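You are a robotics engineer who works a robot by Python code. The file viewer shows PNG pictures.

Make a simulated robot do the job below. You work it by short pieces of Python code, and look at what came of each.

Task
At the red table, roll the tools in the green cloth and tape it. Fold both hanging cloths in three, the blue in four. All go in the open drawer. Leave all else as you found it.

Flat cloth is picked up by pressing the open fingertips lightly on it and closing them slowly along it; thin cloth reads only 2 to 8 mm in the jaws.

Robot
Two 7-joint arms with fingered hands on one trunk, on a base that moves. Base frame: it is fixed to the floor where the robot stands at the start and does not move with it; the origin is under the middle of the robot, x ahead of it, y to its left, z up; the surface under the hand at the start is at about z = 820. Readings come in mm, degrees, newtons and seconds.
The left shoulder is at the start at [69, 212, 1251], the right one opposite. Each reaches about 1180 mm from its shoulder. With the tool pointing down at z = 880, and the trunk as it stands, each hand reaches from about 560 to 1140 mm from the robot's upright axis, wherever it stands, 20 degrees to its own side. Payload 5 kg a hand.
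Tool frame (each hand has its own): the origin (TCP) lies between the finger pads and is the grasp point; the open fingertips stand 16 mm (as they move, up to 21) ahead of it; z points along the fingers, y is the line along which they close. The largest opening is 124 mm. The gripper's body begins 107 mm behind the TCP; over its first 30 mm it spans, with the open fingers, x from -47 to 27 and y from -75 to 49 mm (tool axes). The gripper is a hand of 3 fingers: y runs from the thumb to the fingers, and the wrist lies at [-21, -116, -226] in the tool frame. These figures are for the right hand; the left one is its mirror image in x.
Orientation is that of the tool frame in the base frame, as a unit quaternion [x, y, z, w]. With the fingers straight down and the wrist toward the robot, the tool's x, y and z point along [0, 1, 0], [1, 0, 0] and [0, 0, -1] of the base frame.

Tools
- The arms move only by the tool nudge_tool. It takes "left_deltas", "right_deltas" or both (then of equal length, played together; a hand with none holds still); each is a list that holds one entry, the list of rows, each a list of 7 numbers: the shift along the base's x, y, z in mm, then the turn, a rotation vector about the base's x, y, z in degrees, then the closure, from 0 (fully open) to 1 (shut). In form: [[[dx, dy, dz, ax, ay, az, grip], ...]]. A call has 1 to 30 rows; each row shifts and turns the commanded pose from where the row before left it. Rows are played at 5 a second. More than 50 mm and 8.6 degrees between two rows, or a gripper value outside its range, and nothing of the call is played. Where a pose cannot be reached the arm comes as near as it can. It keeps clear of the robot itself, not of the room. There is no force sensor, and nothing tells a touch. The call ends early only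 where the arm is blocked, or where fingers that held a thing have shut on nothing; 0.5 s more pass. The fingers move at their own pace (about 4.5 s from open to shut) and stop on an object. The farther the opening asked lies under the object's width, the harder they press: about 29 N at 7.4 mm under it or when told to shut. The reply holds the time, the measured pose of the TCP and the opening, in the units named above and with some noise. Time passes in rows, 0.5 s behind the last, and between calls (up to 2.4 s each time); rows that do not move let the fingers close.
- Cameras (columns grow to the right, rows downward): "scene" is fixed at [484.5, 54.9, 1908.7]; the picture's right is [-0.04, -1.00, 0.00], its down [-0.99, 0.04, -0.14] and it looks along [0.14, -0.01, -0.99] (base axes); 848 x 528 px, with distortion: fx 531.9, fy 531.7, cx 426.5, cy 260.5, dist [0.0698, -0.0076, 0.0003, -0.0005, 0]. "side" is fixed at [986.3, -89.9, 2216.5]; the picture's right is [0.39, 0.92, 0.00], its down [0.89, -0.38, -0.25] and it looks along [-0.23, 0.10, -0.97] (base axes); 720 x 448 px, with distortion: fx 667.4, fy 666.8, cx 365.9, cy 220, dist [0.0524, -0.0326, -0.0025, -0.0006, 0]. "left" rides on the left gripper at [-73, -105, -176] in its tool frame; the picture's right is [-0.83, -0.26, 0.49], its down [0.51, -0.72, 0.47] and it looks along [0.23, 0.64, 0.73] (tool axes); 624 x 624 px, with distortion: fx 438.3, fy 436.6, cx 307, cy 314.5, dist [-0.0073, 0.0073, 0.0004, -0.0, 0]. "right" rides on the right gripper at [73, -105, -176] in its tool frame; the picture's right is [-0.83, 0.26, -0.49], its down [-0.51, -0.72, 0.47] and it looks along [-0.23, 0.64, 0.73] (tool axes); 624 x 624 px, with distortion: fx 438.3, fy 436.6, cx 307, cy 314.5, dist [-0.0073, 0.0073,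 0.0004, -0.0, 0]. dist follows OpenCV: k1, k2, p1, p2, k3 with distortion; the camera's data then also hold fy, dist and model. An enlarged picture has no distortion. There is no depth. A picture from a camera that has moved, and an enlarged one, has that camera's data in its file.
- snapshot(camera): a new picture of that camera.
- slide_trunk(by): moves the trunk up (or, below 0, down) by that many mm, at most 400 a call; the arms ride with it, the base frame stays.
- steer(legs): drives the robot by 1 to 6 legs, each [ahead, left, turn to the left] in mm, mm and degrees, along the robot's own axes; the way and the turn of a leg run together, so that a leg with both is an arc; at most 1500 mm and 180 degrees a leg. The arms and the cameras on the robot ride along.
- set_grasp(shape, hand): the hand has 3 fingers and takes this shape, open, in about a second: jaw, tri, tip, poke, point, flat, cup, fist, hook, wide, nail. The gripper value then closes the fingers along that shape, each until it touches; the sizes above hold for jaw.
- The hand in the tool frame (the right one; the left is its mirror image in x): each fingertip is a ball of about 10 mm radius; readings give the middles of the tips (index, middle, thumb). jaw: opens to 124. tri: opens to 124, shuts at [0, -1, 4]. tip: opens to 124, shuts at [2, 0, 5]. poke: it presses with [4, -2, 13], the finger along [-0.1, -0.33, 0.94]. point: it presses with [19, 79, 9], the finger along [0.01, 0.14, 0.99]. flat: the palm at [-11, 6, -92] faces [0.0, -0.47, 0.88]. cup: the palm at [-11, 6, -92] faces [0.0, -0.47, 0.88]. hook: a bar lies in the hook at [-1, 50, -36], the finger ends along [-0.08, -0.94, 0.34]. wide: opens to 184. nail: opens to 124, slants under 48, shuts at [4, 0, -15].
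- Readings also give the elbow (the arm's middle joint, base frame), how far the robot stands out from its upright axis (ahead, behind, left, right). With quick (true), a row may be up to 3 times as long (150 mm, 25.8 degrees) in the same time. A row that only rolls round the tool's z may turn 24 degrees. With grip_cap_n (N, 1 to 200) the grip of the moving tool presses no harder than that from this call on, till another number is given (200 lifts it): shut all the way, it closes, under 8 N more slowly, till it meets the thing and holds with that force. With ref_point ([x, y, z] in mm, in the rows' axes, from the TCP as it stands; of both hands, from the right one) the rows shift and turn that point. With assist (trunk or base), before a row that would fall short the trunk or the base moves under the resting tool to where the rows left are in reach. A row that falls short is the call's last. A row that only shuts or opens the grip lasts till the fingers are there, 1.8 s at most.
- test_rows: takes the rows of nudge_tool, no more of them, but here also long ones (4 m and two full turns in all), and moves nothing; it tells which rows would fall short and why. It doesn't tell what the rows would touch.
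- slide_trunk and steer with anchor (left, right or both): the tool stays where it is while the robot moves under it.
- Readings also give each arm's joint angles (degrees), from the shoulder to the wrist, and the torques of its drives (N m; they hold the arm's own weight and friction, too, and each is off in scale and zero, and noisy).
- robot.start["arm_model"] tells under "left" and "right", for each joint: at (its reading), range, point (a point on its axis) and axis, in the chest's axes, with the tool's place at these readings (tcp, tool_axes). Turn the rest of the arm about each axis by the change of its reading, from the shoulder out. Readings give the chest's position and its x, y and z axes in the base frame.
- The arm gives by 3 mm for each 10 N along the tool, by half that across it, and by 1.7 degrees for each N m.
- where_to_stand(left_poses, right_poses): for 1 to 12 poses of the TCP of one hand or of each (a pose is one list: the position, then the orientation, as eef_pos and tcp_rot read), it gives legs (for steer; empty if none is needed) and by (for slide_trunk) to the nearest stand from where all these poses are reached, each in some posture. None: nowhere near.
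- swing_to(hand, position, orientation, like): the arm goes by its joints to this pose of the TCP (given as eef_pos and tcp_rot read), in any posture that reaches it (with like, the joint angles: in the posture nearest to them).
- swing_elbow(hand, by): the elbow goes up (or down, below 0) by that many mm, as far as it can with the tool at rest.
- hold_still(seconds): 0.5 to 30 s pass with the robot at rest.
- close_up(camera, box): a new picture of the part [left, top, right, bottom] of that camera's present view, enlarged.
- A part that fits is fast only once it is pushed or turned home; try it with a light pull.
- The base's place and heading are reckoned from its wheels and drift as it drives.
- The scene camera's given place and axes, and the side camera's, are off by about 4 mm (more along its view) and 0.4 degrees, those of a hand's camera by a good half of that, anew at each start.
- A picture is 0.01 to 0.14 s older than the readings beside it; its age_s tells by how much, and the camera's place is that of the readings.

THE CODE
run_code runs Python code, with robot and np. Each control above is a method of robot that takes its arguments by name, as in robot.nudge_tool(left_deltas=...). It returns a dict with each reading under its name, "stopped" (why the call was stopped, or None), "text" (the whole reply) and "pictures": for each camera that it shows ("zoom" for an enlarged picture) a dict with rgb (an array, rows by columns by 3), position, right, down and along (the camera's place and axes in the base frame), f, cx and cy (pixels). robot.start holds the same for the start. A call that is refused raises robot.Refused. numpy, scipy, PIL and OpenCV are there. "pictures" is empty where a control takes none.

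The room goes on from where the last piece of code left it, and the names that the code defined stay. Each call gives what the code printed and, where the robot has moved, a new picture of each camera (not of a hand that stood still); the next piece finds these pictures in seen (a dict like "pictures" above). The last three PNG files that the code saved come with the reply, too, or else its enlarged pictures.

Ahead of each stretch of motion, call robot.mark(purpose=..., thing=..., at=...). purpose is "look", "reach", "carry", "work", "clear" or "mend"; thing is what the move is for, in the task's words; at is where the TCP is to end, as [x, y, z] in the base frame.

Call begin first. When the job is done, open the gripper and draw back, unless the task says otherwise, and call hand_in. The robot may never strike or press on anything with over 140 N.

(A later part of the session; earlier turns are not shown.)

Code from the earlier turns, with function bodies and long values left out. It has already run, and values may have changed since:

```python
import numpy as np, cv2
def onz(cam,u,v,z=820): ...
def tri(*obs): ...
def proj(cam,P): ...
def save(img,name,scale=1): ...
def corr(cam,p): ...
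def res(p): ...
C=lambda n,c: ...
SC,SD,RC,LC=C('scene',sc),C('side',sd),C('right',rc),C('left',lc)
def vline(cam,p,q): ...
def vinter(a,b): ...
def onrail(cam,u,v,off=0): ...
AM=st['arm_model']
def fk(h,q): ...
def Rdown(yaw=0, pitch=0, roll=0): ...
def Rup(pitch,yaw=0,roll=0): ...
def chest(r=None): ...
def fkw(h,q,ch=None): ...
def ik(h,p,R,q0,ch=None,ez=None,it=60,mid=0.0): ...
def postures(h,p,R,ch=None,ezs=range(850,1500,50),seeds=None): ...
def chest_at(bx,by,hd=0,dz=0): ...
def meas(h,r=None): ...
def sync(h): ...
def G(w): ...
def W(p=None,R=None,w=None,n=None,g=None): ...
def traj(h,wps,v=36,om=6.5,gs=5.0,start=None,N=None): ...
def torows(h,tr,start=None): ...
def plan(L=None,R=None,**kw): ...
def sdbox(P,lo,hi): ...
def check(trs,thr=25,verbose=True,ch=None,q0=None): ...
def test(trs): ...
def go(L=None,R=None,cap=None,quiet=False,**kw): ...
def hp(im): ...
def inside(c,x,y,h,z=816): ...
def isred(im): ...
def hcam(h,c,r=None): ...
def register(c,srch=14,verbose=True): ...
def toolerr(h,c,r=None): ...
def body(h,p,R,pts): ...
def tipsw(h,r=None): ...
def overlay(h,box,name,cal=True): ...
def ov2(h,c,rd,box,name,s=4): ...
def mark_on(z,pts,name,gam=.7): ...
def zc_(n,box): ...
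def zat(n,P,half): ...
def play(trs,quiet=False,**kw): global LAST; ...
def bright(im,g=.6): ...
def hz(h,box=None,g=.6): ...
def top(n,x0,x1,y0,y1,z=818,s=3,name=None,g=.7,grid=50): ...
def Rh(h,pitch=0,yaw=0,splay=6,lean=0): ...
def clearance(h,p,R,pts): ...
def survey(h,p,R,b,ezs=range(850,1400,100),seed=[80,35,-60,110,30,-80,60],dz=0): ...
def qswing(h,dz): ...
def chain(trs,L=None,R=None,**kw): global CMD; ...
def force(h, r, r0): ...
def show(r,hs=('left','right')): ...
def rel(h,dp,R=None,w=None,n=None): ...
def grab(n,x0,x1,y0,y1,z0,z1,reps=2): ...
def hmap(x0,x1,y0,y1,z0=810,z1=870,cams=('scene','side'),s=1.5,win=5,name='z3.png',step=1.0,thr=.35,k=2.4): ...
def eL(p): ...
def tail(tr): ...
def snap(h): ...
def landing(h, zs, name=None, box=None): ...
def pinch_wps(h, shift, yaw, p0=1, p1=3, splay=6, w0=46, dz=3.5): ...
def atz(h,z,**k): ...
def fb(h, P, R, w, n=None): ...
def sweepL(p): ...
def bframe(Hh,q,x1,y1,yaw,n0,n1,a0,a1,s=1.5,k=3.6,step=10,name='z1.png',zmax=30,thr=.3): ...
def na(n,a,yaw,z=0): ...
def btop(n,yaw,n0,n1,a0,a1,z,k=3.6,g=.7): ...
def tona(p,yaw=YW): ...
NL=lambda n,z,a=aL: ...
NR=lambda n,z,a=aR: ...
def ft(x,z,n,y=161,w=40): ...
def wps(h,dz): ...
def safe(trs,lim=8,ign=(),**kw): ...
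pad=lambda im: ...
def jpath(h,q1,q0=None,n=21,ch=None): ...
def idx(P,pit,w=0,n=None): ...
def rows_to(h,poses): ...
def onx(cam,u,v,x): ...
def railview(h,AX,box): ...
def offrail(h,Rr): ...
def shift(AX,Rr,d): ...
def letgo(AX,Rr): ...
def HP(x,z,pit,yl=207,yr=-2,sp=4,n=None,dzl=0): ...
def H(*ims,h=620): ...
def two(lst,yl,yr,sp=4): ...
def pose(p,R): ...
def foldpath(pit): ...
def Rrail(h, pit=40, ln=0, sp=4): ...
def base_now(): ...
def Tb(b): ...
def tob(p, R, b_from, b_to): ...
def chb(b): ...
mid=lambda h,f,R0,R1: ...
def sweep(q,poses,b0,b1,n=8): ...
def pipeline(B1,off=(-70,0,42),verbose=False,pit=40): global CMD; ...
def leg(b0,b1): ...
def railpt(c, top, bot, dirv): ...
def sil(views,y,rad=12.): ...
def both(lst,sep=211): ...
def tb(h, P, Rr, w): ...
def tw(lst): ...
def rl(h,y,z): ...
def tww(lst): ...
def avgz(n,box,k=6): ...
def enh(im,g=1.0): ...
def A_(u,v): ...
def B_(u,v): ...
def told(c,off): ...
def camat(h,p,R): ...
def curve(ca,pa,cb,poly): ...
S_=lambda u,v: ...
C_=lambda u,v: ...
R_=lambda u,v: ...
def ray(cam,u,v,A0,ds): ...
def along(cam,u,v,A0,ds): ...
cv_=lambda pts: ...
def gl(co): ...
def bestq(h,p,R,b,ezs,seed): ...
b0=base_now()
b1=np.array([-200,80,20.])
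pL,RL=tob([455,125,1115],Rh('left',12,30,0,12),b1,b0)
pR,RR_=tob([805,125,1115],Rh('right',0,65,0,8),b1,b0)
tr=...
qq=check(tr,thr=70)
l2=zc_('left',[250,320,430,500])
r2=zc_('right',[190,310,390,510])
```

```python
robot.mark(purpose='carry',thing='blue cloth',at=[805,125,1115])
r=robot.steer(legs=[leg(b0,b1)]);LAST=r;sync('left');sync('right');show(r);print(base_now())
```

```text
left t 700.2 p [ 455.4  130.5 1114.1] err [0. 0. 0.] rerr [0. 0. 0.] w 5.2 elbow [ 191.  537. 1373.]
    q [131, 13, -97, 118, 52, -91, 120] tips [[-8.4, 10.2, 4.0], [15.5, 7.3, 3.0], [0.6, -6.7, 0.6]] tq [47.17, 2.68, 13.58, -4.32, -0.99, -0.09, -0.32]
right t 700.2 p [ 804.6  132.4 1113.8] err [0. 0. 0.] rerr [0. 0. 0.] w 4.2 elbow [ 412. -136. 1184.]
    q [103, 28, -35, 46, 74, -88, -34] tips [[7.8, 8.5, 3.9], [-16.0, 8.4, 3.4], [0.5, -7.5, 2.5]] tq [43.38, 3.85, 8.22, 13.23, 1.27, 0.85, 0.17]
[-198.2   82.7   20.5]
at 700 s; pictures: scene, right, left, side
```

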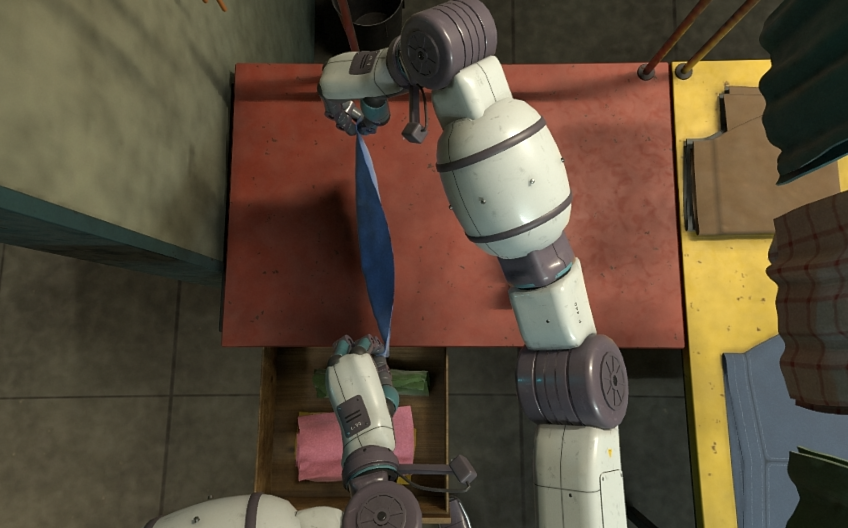

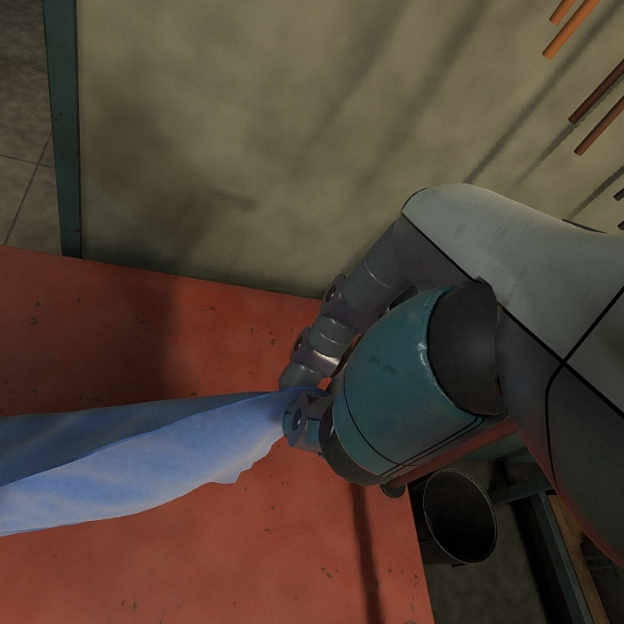

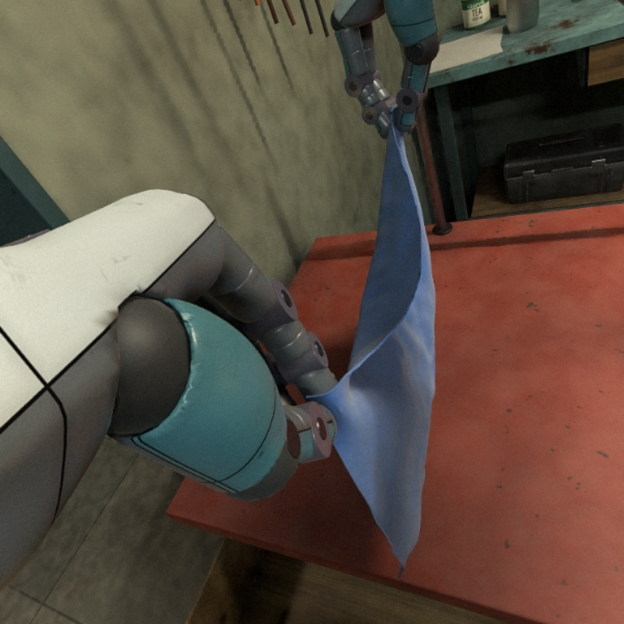

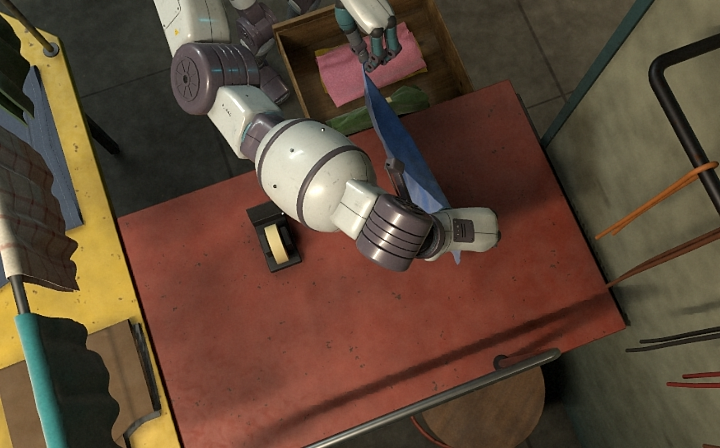

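```python
zs=zc_('side',[310,60,530,300]);sc=zc_('scene',[280,90,480,370])
save(bright(zs['rgb'],.6),'a.png',1.8);save(bright(sc['rgb'],.6),'b.png',1.6)
print(tipsw('left'),tipsw('right'))
```

```text
[[ 468.96542152  127.93512219 1114.12721822]
 [ 455.35973349  147.29236618 1109.56625799]
 [ 449.63659248  127.66944682 1112.00689167]] [[ 800.60185765  143.57414125 1111.06990382]
 [ 822.05427925  133.67423818 1108.15691104]
 [ 800.71071123  125.9350296  1111.38595968]]
at 702 s; pictures: a.png, b.png
```

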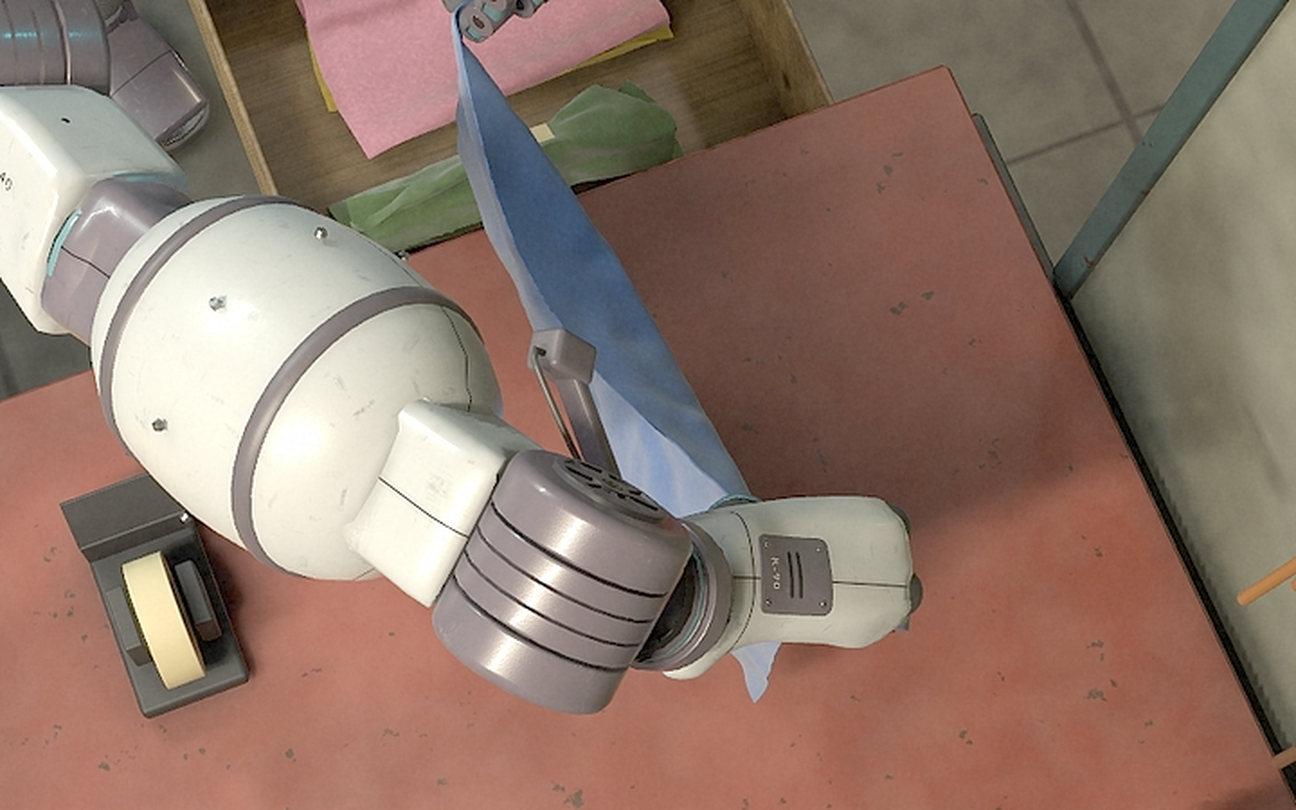

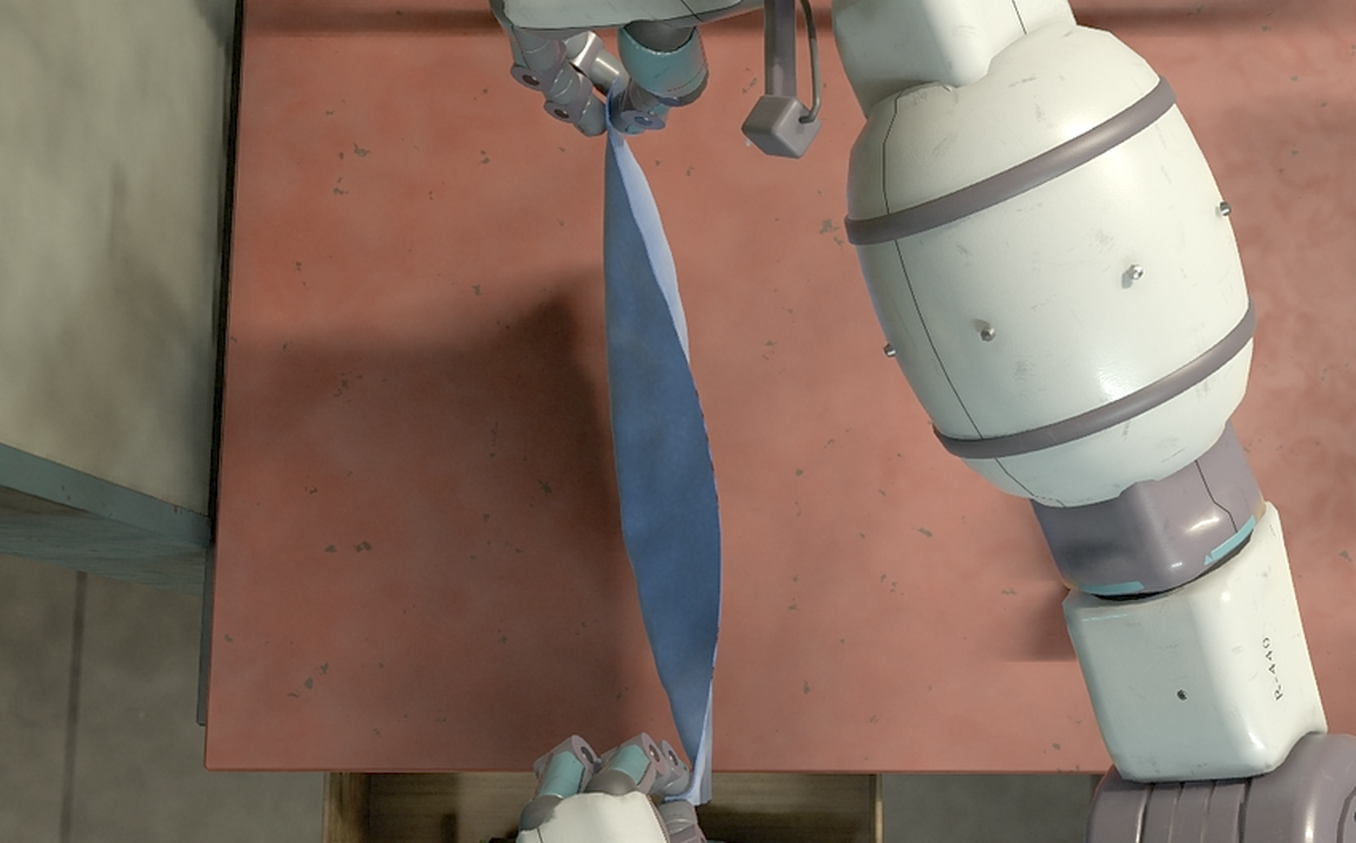

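```python
TL=tipsw('left');TR=tipsw('right')
mid=lambda T_:(T_[0]+T_[2])/2
print('told pinch L',mid(TL).round(1),'R',mid(TR).round(1))
print('map L',tri((zs,457/1.8,12/1.8),(sc,690/1.6,797/1.6)),onz(sc,690/1.6,797/1.6,1112).round(1))
print('map R',onz(sc,609/1.6,117/1.6,1108).round(1))
l2=zc_('left',[350,500,450,600]);r2=zc_('right',[180,420,290,530])
save(H(bright(l2['rgb'],.6),bright(r2['rgb'],.6),h=624),'a.png')
c1=hcam('left',snap('left'));c2=hcam('right',snap('right'))
# table corners by hand cams against the map
print('near left corner',onz(c1,167,513,817).round(1),'map',onz(zs,947/1.8,66/1.8,813.5).round(1))
print('far left corner',onz(c1,316,237,817).round(1),'map',onz(SC,236,64,813.5).round(1))
print('post foot',onz(c1,442,232,820).round(1),onz(c2,392,487,820).round(1))
for zz in (840,860,880):print(zz,'B',onz(sc,711/1.6,802/1.6,zz).round(),onz(c1,401,573,zz+3).round(),'D',onz(zs,757/1.8,700/1.8,zz).round(),onz(c2,235,483,zz+3).round())
```

```text
told pinch L [ 459.3  127.8 1113.1] R [ 800.7  134.8 1111.2]
map L (array([ 457.8,  122.9, 1116.2]), [0.5, 0.5]) [ 457.6  122.8 1112. ]
map R [ 804.3  155.8 1108. ]
near left corner [478.5 462.6 817. ] map [479.4 471.7 813.5]
far left corner [1074.4  438.5  817. ] map [1074.9  446.7  813.5]
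post foot [1027.9  172.1  820. ] [1038.   149.4  820. ]
840 B [444. 132. 840.] [465. 149. 843.] D [827. 166. 840.] [838. 158. 843.]
860 B [445. 130. 860.] [459. 144. 863.] D [829. 162. 860.] [833. 154. 863.]
880 B [446. 129. 880.] [454. 139. 883.] D [831. 159. 880.] [828. 149. 883.]
at 702 s; pictures: a.png
```

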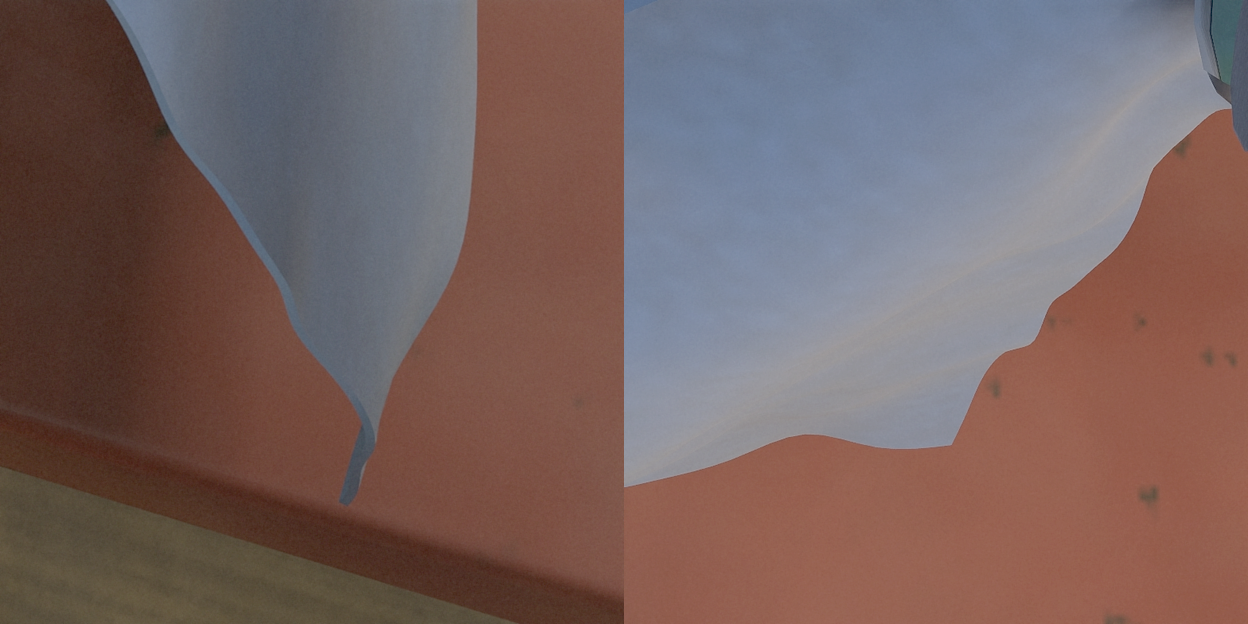

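```python
OFF=np.array([0.,-10,0]);RLf=Rh('left',12,30,0,12);RRf=Rh('right',0,65,0,8)
def inl(lst,xl=455.5,xr=813,yl=131,yr=122,RL=None,RR=None):
    L=[];R=[]
    for e in lst:
        dy,z=e[:2];n=e[2] if len(e)>2 else None
        L.append(W([xl,yl+dy,z],RL if RL is not None else RLf,n=n));R.append(W([xr,yr+dy,z-6],RR if RR is not None else RRf,n=n))
    return dict(L=L,R=R)
robot.mark(purpose='work',thing='blue cloth: first fold',at=[813,150,836])
tr=plan(**inl([(4,1072,3),(28,1040,2.2),(80,992,3),(152,930,4.5)]),v=24)
safe(tr,lim=20,thr=50)
r=play(tr,grip_cap_n=12)
a=top('scene',420,860,100,340,z=816,s=2);b=top('side',420,860,100,340,z=816,s=2)
save(H(a,b,h=880),'a.png')
```

```text
left N 13 near: {} unreach [] elbow [ 126.  646. 1273.] q [ 121.   29. -113.  121.   30.  -77.  121.]
right N 13 near: {} unreach [] elbow [ 400.  -17. 1140.] q [ 99.  14. -38.  28.  71. -71. -42.]
arm-arm (93, 'cam', 'upper', 2)
left t 705.1 p [455.7 283.2 929.7] err [ 0.2  0.2 -0.3] rerr [-0.1  0.2  0.1] w 5.2 elbow [ 126.  646. 1272.]
    q [121, 29, -113, 121, 31, -77, 121] tips [[-8.4, 10.2, 4.0], [15.5, 7.3, 3.0], [0.6, -6.7, 0.6]] tq [48.27, -1.02, 13.22, 1.02, -1.01, -0.2, -0.29]
right t 705.1 p [812.6 274.7 925.3] err [-0.4  0.7  1.3] rerr [0.  0.1 0.1] w 4.2 elbow [ 400.  -16. 1139.]
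    q [99, 14, -38, 28, 70, -71, -42] tips [[7.8, 8.5, 3.9], [-16.0, 8.4, 3.4], [0.5, -7.5, 2.5]] tq [46.03, 3.11, 5.49, 15.32, 1.24, 0.86, 0.09]
at 705 s; pictures: scene, right, left, side, a.png
```

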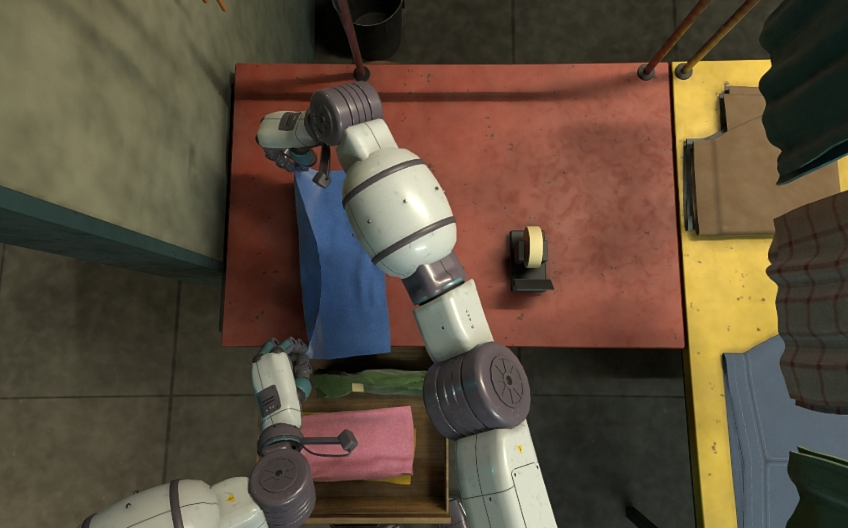

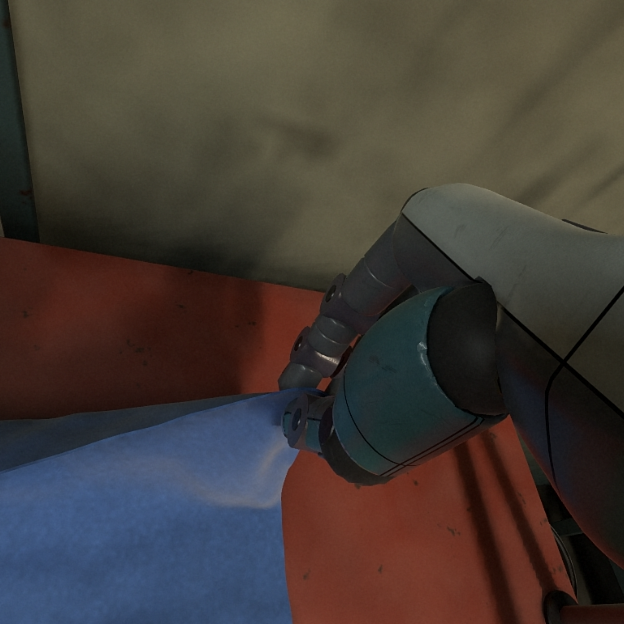

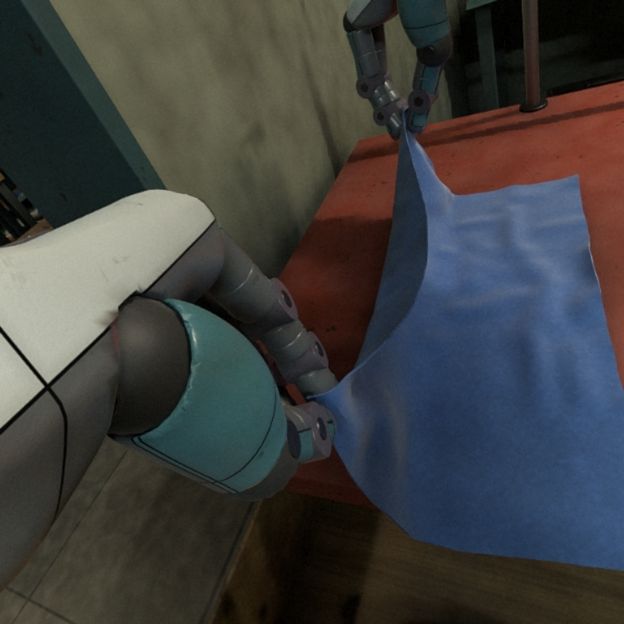

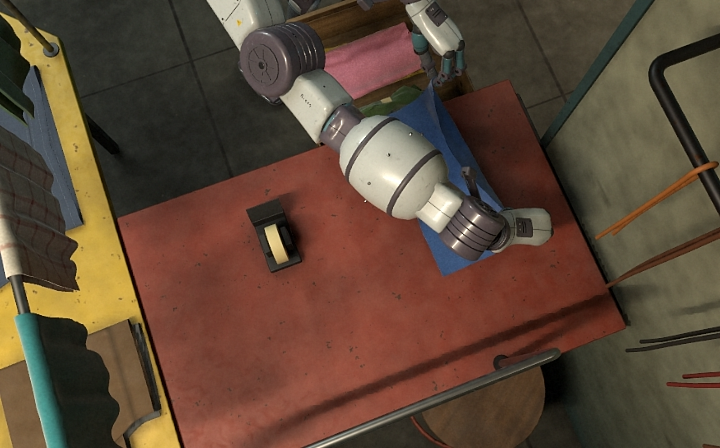

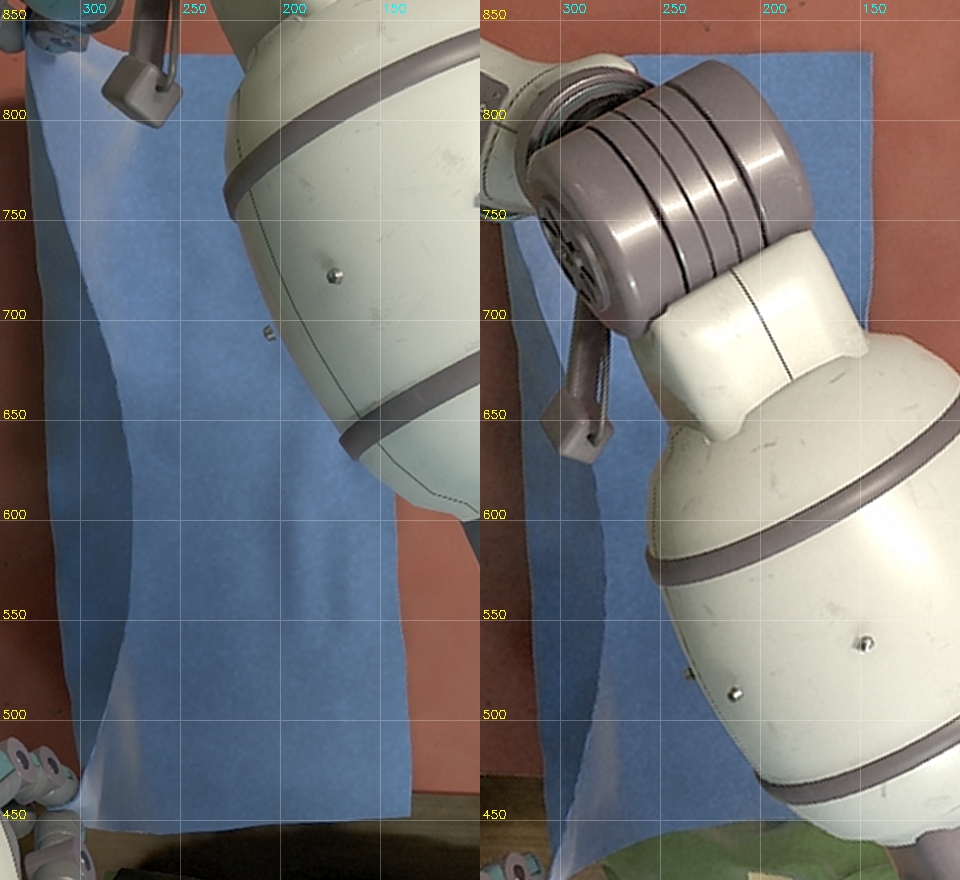

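```python
def inl2(lst):
    L=[];R=[]
    for e in lst:
        xl,yl,zl,xr,yr,zr=e[:6];n=e[6] if len(e)>6 else None
        L.append(W([xl,yl,zl],RLf,n=n));R.append(W([xr,yr,zr],RRf,n=n))
    return dict(L=L,R=R)
tr=plan(**inl2([(453,240,932,816,230,926,3),(452,198,912,817,187,906,2.2),(452,167,881,817,156,876,2.2),(452,156,858,817,145,856,2.5)]),v=24)
safe(tr,lim=20,thr=50)
r=play(tr,grip_cap_n=12)
a=top('scene',420,860,100,340,z=818,s=2);b=top('side',420,860,100,340,z=818,s=2)
save(H(a,b,h=880),'a.png')
```

```text
left N 10 near: {} unreach [] elbow [ 206.  540. 1210.] q [ 113.   13. -114.  115.   27.  -85.  129.]
right N 10 near: {} unreach [] elbow [ 390. -104. 1086.] q [ 91.  23. -35.  34.  73. -72. -48.]
arm-arm (91, 'cam', 'fore', 9)
left t 708.3 p [451.5 155.8 858.2] err [-0.5 -0.2  0.2] rerr [ 0.1 -0.1  0. ] w 5.2 elbow [ 205.  540. 1209.]
    q [113, 13, -114, 114, 27, -86, 128] tips [[-8.4, 10.2, 4.0], [15.5, 7.3, 3.0], [0.6, -6.7, 0.6]] tq [47.87, -0.68, 12.83, 2.19, -0.99, -0.14, -0.38]
right t 708.3 p [816.5 144.2 856.6] err [-0.5 -0.8  0.6] rerr [ 0.1  0.1 -0. ] w 4.2 elbow [ 389. -103. 1085.]
    q [90, 23, -34, 34, 72, -73, -48] tips [[7.8, 8.5, 3.9], [-16.0, 8.4, 3.4], [0.5, -7.5, 2.5]] tq [42.73, 7.06, 5.99, 15.07, 1.32, 0.71, 0.17]
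at 708 s; pictures: scene, right, left, side, a.png
```

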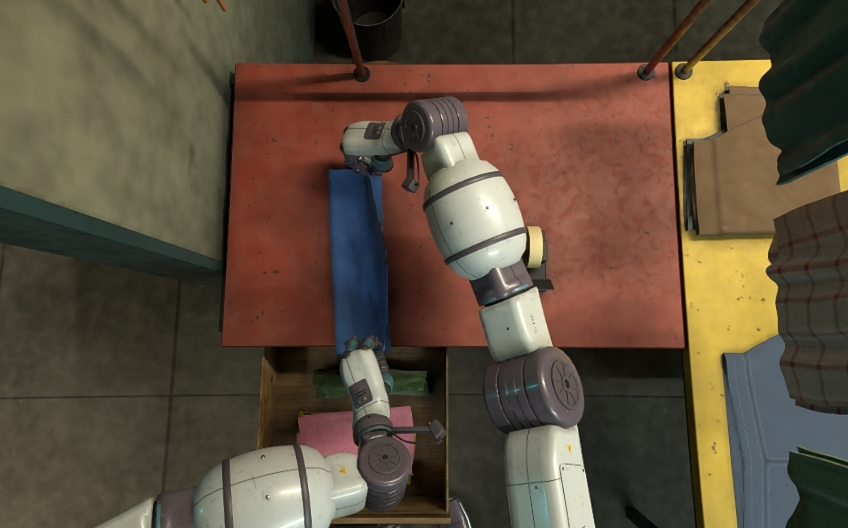

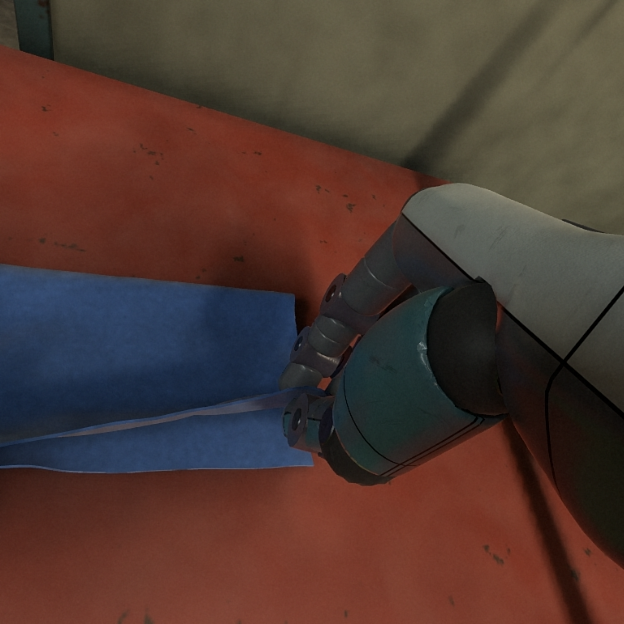

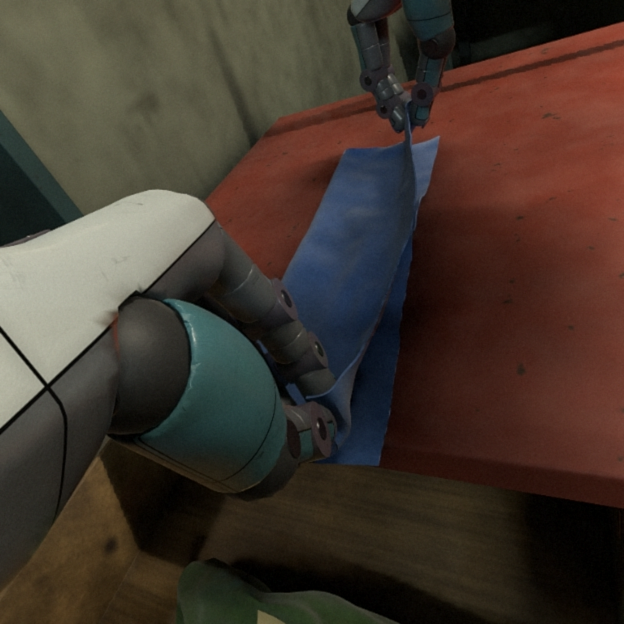

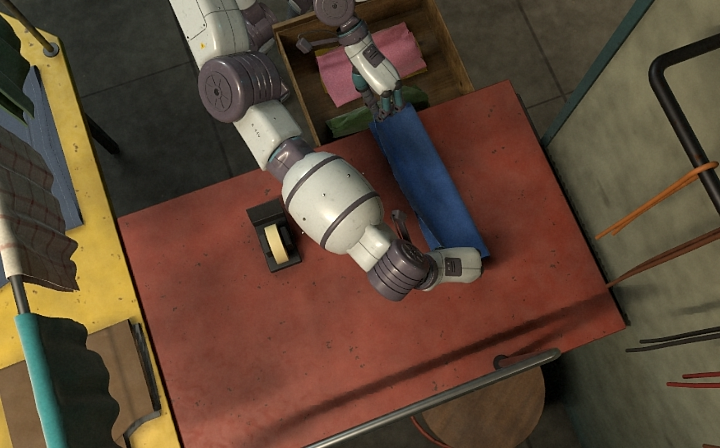

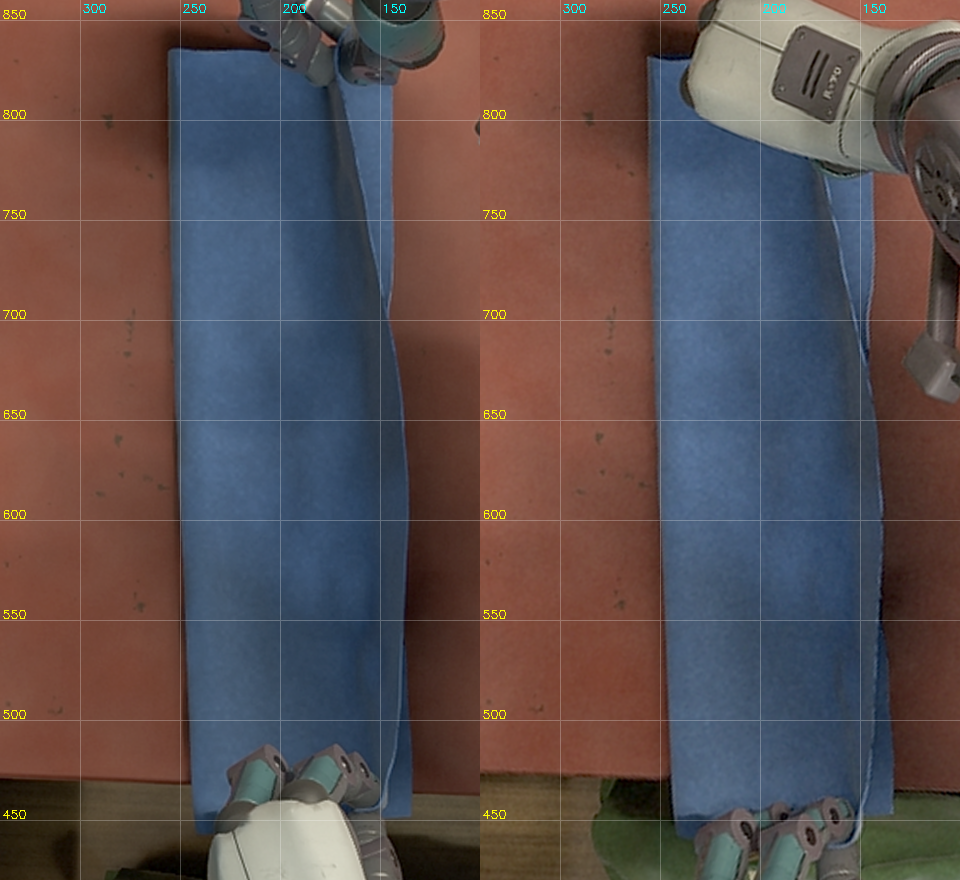

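```python
Hh,q,im=hmap(480,790,115,285,z0=808,z1=865,k=3,win=2.5,thr=.25,name='a.png')
s_=1.5
for xc in (520,600,680,750):
    i=int((790-xc)*s_);rows=Hh[i-20:i+20];qq_=q[i-20:i+20]
    prof=[(y,float(np.median(rows[:,int((285-y)*s_)]))) for y in range(258,132,-6)]
    print(xc,[(y,round(z-814)) for y,z in prof])
l2=zc_('left',[320,110,460,250]);r2=zc_('right',[150,270,370,490])
save(H(bright(l2['rgb'],.6),bright(r2['rgb'],.6),h=624),'b.png')
```

```text
520 [(258, 6), (252, 4), (246, 7), (240, 13), (234, 14), (228, 13), (222, 10), (216, 5), (210, 4), (204, 3), (198, 3), (192, 3), (186, 3), (180, 4), (174, 4), (168, 6), (162, 9), (156, 15), (150, 23), (144, 25), (138, 51)]
600 [(258, -1), (252, 6), (246, 9), (240, 15), (234, 13), (228, 9), (222, 7), (216, 6), (210, 4), (204, 4), (198, 5), (192, 8), (186, 11), (180, 12), (174, 11), (168, 10), (162, 10), (156, 12), (150, 16), (144, 22), (138, 32)]
680 [(258, 1), (252, 4), (246, 11), (240, 11), (234, 10), (228, 7), (222, 5), (216, 4), (210, 5), (204, 6), (198, 8), (192, 8), (186, 7), (180, 5), (174, 5), (168, 6), (162, 8), (156, 12), (150, 25), (144, 48), (138, 40)]
750 [(258, 6), (252, 11), (246, 13), (240, 12), (234, 11), (228, 9), (222, 8), (216, 7), (210, 6), (204, 5), (198, 4), (192, 4), (186, 3), (180, 3), (174, 4), (168, 12), (162, 22), (156, 47), (150, 4), (144, 2), (138, 7)]
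at 708 s; pictures: a.png, b.png
```

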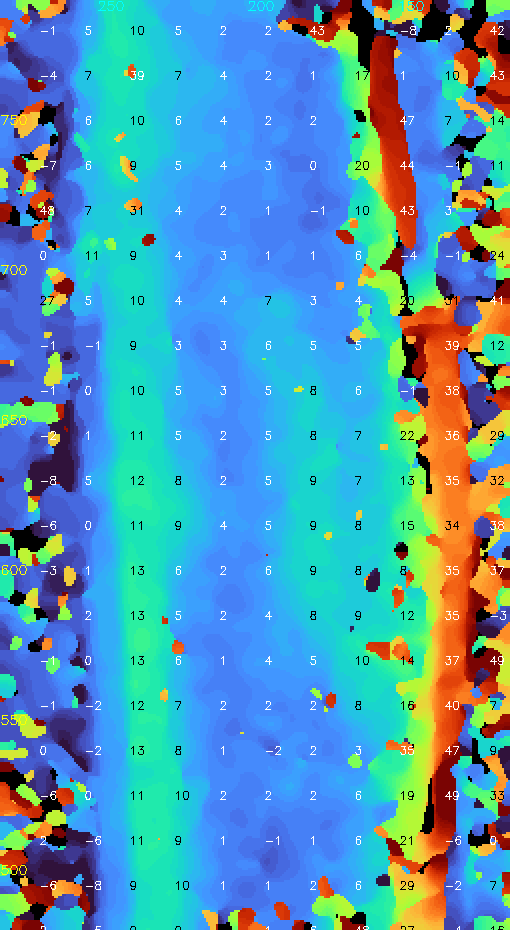

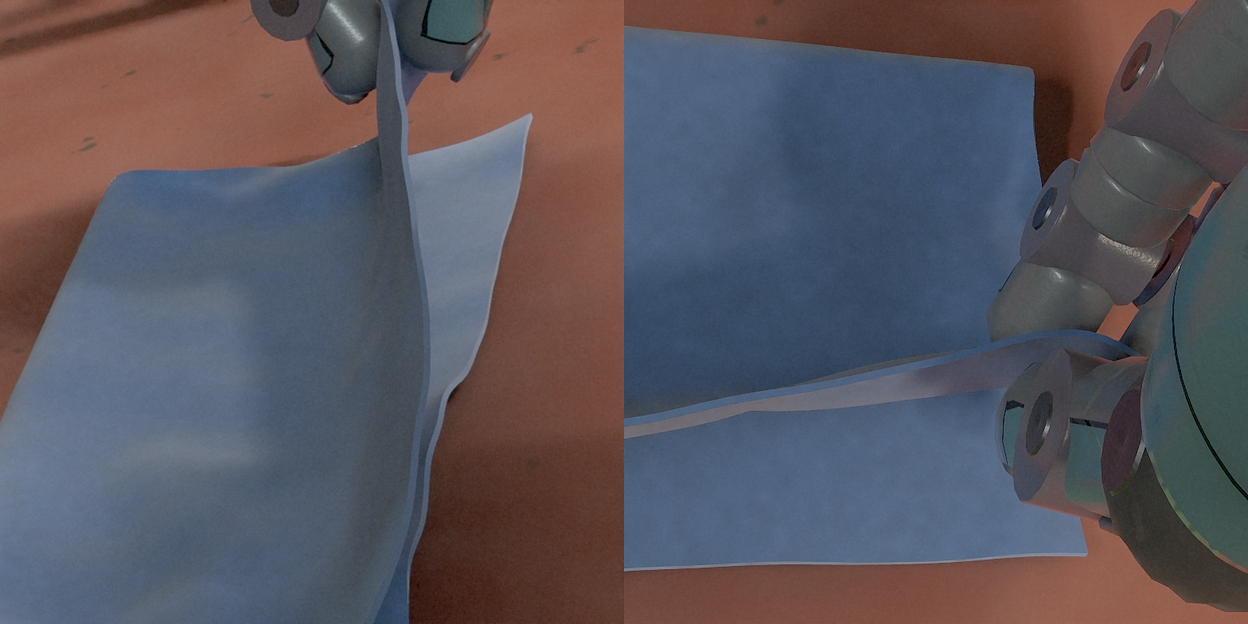

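```python
robot.mark(purpose='mend',thing='blue cloth: even out the first fold',at=[817,148,837])
tr=plan(**inl2([(452,192,895,817,180,891,3),(452,238,933,817,225,928,2.3),(452,278,932,817,266,927,2.2),(452,250,916,817,232,913,2.2),(452,205,879,817,187,877,2.3),(452,174,848,817,157,847,2.8)]),v=24)
safe(tr,lim=20,thr=50)
r=play(tr,grip_cap_n=12)
a=top('scene',420,860,100,340,z=818,s=2);b=top('side',420,860,100,340,z=818,s=2)
save(H(a,b,h=880),'b.png')
Hh,q,im=hmap(480,790,115,285,z0=808,z1=865,k=3,win=2.5,thr=.25,name='a.png')
for xc in (520,600,680,750):
    i=int((790-xc)*s_);rows=Hh[i-20:i+20]
    prof=[(y,float(np.median(rows[:,int((285-y)*s_)]))) for y in range(270,132,-6)]
    print(xc,[(y,round(z-814)) for y,z in prof])
```

```text
left N 15 near: {} unreach [] elbow [ 196.  554. 1204.] q [ 112.   15. -115.  115.   25.  -84.  128.]
right N 15 near: {} unreach [] elbow [ 390.  -90. 1087.] q [ 91.  22. -34.  32.  72. -71. -49.]
arm-arm (92, 'cam', 'fore', 0)
left t 711.9 p [451.5 174.1 848.4] err [-0.5  0.1  0.4] rerr [ 0.1 -0.1  0. ] w 5.2 elbow [ 197.  553. 1205.]
    q [112, 15, -115, 115, 26, -84, 128] tips [[-8.4, 10.2, 4.0], [15.5, 7.3, 3.0], [0.6, -6.7, 0.6]] tq [48.34, -0.44, 13.09, 2.24, -1.04, -0.2, -0.3]
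right t 711.9 p [816.  157.1 848.2] err [-1.   0.1  1.2] rerr [ 0.1  0.1 -0. ] w 4.2 elbow [ 389.  -91. 1085.]
    q [91, 22, -34, 33, 72, -72, -49] tips [[7.8, 8.5, 3.9], [-16.3, 8.9, 3.0], [0.5, -7.5, 2.5]] tq [43.41, 7.53, 6.12, 15.5, 1.42, 0.69, 0.19]
520 [(270, 1), (264, 3), (258, 7), (252, 13), (246, 14), (240, 11), (234, 8), (228, 5), (222, 4), (216, 3), (210, 2), (204, 3), (198, 3), (192, 3), (186, 5), (180, 11), (174, 13), (168, 15), (162, 23), (156, 26), (150, 32), (144, 2), (138, -4)]
600 [(270, 0), (264, 7), (258, 8), (252, 18), (246, 17), (240, 14), (234, 6), (228, 4), (222, 3), (216, 5), (210, 6), (204, 8), (198, 8), (192, 8), (186, 9), (180, 9), (174, 11), (168, 13), (162, 18), (156, 20), (150, 18), (144, -2), (138, 1)]
680 [(270, 2), (264, 9), (258, 14), (252, 20), (246, 12), (240, 7), (234, 7), (228, 6), (222, 6), (216, 6), (210, 5), (204, 5), (198, 5), (192, 6), (186, 7), (180, 9), (174, 12), (168, 16), (162, 19), (156, 24), (150, 26), (144, 8), (138, 6)]
750 [(270, 5), (264, 9), (258, 16), (252, 16), (246, 14), (240, 9), (234, 4), (228, 3), (222, 4), (216, 4), (210, 4), (204, 8), (198, 14), (192, 17), (186, 18), (180, 19), (174, 24), (168, 35), (162, 33), (156, 3), (150, 3), (144, 2), (138, 5)]
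at 712 s; pictures: scene, right, left, side, b.png, a.png
```

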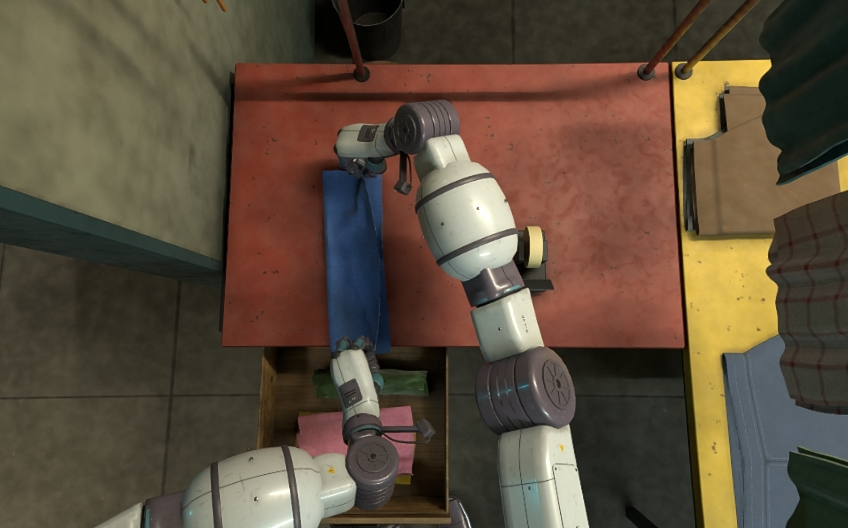

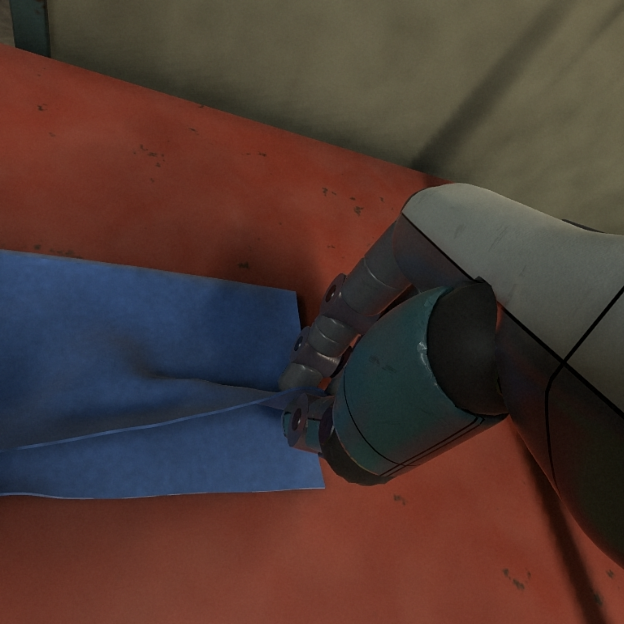

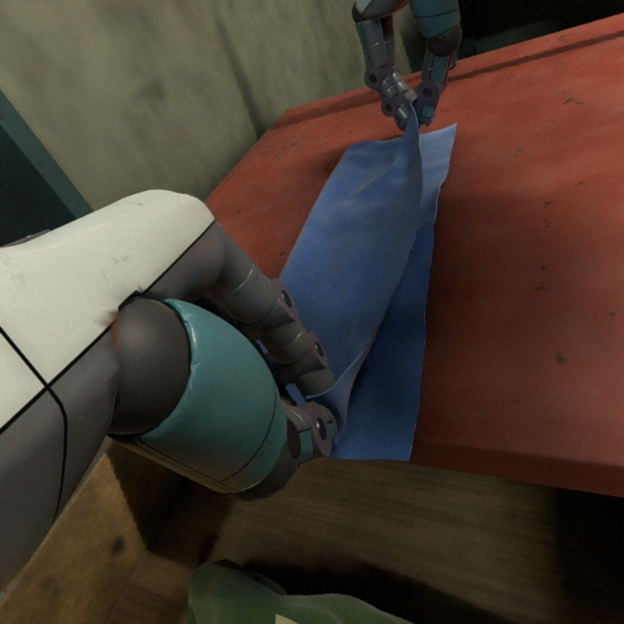

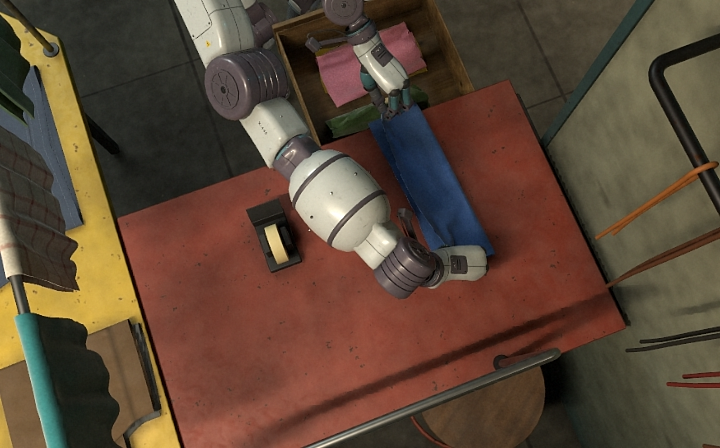

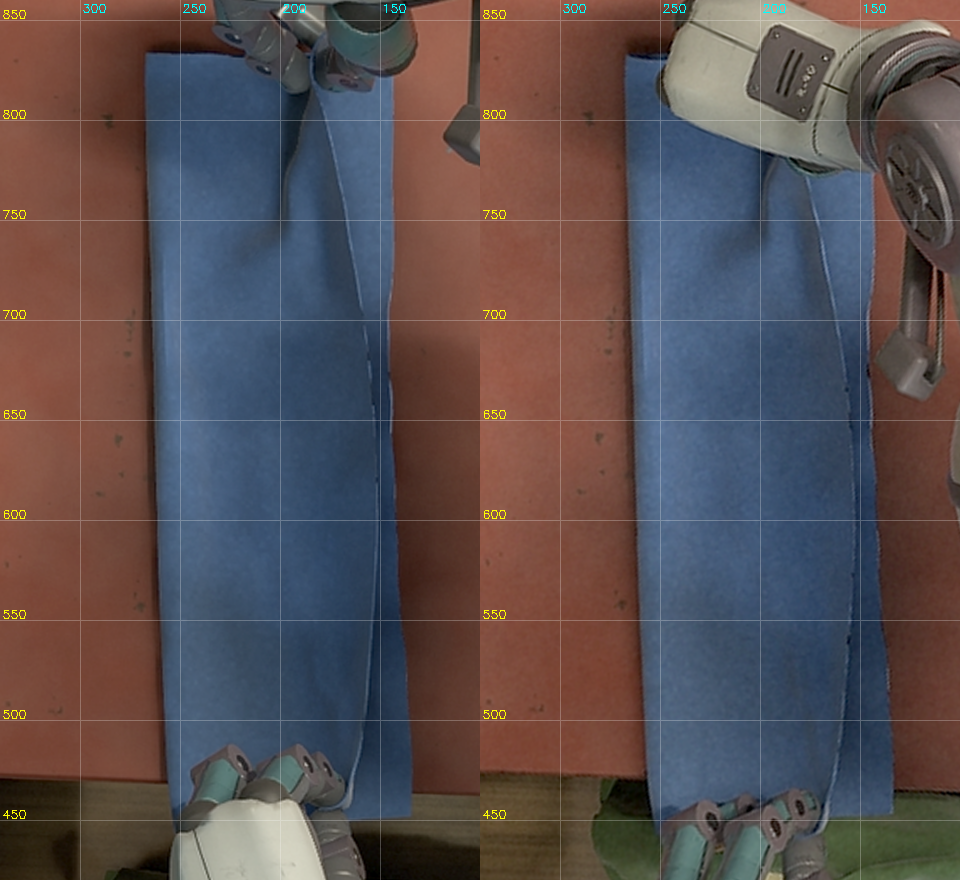

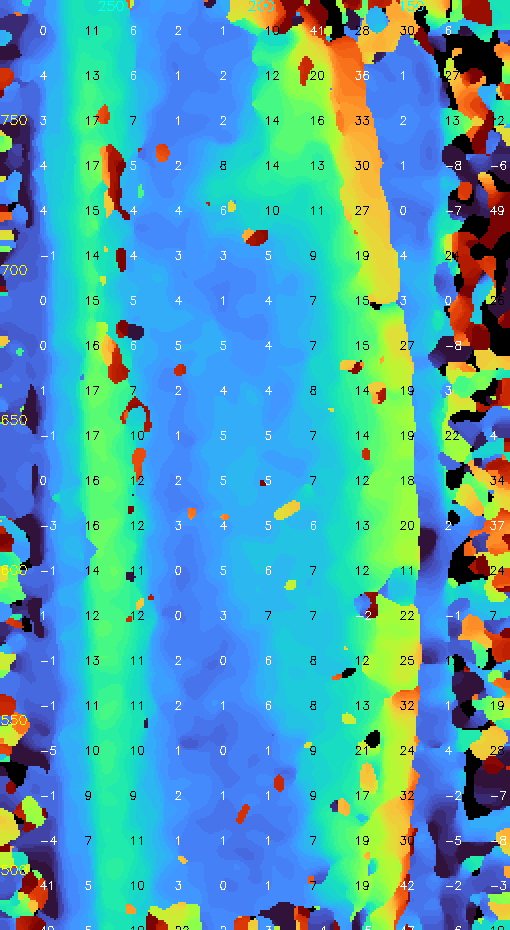

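```python
robot.mark(purpose='work',thing='blue cloth: first fold',at=[818,139,840])
tr=plan(**inl2([(451,158,837,818,140,840,3)]),v=24)
safe(tr,lim=20,thr=50,ign=('table',))
r=play(tr,grip_cap_n=12)
robot.mark(purpose='clear',thing='blue cloth',at=[815,105,880])
tr=plan(L=[W(w=0.1,n=1),W([443,152,837],RLf,w=20,n=4.5),W([436,130,842],RLf,w=22,n=3),W([430,120,880],RLf,w=30,n=3)],
        R=[W(w=0.1,n=1),W([814,131,840],RRf,w=20,n=4.5),W([816,106,843],RRf,w=22,n=3),W([812,95,882],RRf,w=30,n=3)])
safe(tr,lim=20,thr=50,ign=('table',))
r=play(tr,grip_cap_n=12)
a=top('scene',420,860,100,340,z=818,s=2);b=top('side',420,860,100,340,z=818,s=2)
save(H(a,b,h=880),'b.png')
```

```text
left N 3 near: {} unreach [] elbow [ 203.  539. 1195.] q [ 111.   13. -115.  113.   25.  -85.  129.]
right N 3 near: {} unreach [] elbow [ 388.  -98. 1084.] q [ 90.  22. -33.  32.  72. -72. -50.]
arm-arm (96, 'cam', 'fore', 2)
left t 712.9 p [451.2 157.6 836.8] err [ 0.2 -0.4 -0.2] rerr [0.2 0.  0. ] w 5.2 elbow [ 203.  539. 1193.]
    q [111, 13, -114, 113, 25, -85, 129] tips [[-8.4, 10.2, 4.0], [15.5, 7.3, 3.0], [0.6, -6.7, 0.6]] tq [48.02, -0.81, 12.89, 2.46, -1.01, -0.31, -0.25]
right t 712.9 p [818.  140.  840.8] err [0.  0.  0.8] rerr [ 0.1  0.1 -0. ] w 4.2 elbow [ 389.  -98. 1084.]
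    q [90, 22, -33, 32, 72, -72, -50] tips [[7.8, 8.5, 3.9], [-16.3, 8.9, 3.0], [0.5, -7.5, 2.5]] tq [43.65, 7.23, 6.09, 14.8, 1.48, 0.62, 0.15]
left N 12 near: {} unreach [] elbow [ 217.  517. 1208.] q [ 112.   10. -111.  117.   29.  -91.  129.]
right N 12 near: {} unreach [] elbow [ 384. -147. 1079.] q [ 88.  28. -32.  41.  73. -76. -46.]
arm-arm (92, 'cam', 'upper', 11)
left t 715.8 p [429.8 119.7 880.2] err [-0.2 -0.3  0.2] rerr [ 0.1 -0.1  0. ] w 29.1 elbow [ 218.  516. 1211.]
    q [112, 10, -112, 117, 29, -91, 130] tips [[-9.2, 25.5, 5.2], [15.7, 24.8, 4.8], [0.0, -26.7, 3.9]] tq [47.41, -1.06, 12.82, 1.6, -1.0, -0.24, -0.27]
right t 715.8 p [811.7  94.8 883.2] err [-0.3 -0.2  1.2] rerr [ 0.   0.1 -0. ] w 29.4 elbow [ 384. -150. 1084.]
    q [89, 29, -34, 41, 75, -76, -46] tips [[9.2, 24.6, 5.7], [-15.7, 24.6, 4.8], [-0.1, -26.0, 4.4]] tq [42.05, 10.08, 7.97, 14.55, 1.34, 0.62, 0.17]
at 716 s; pictures: scene, right, left, side, b.png
```

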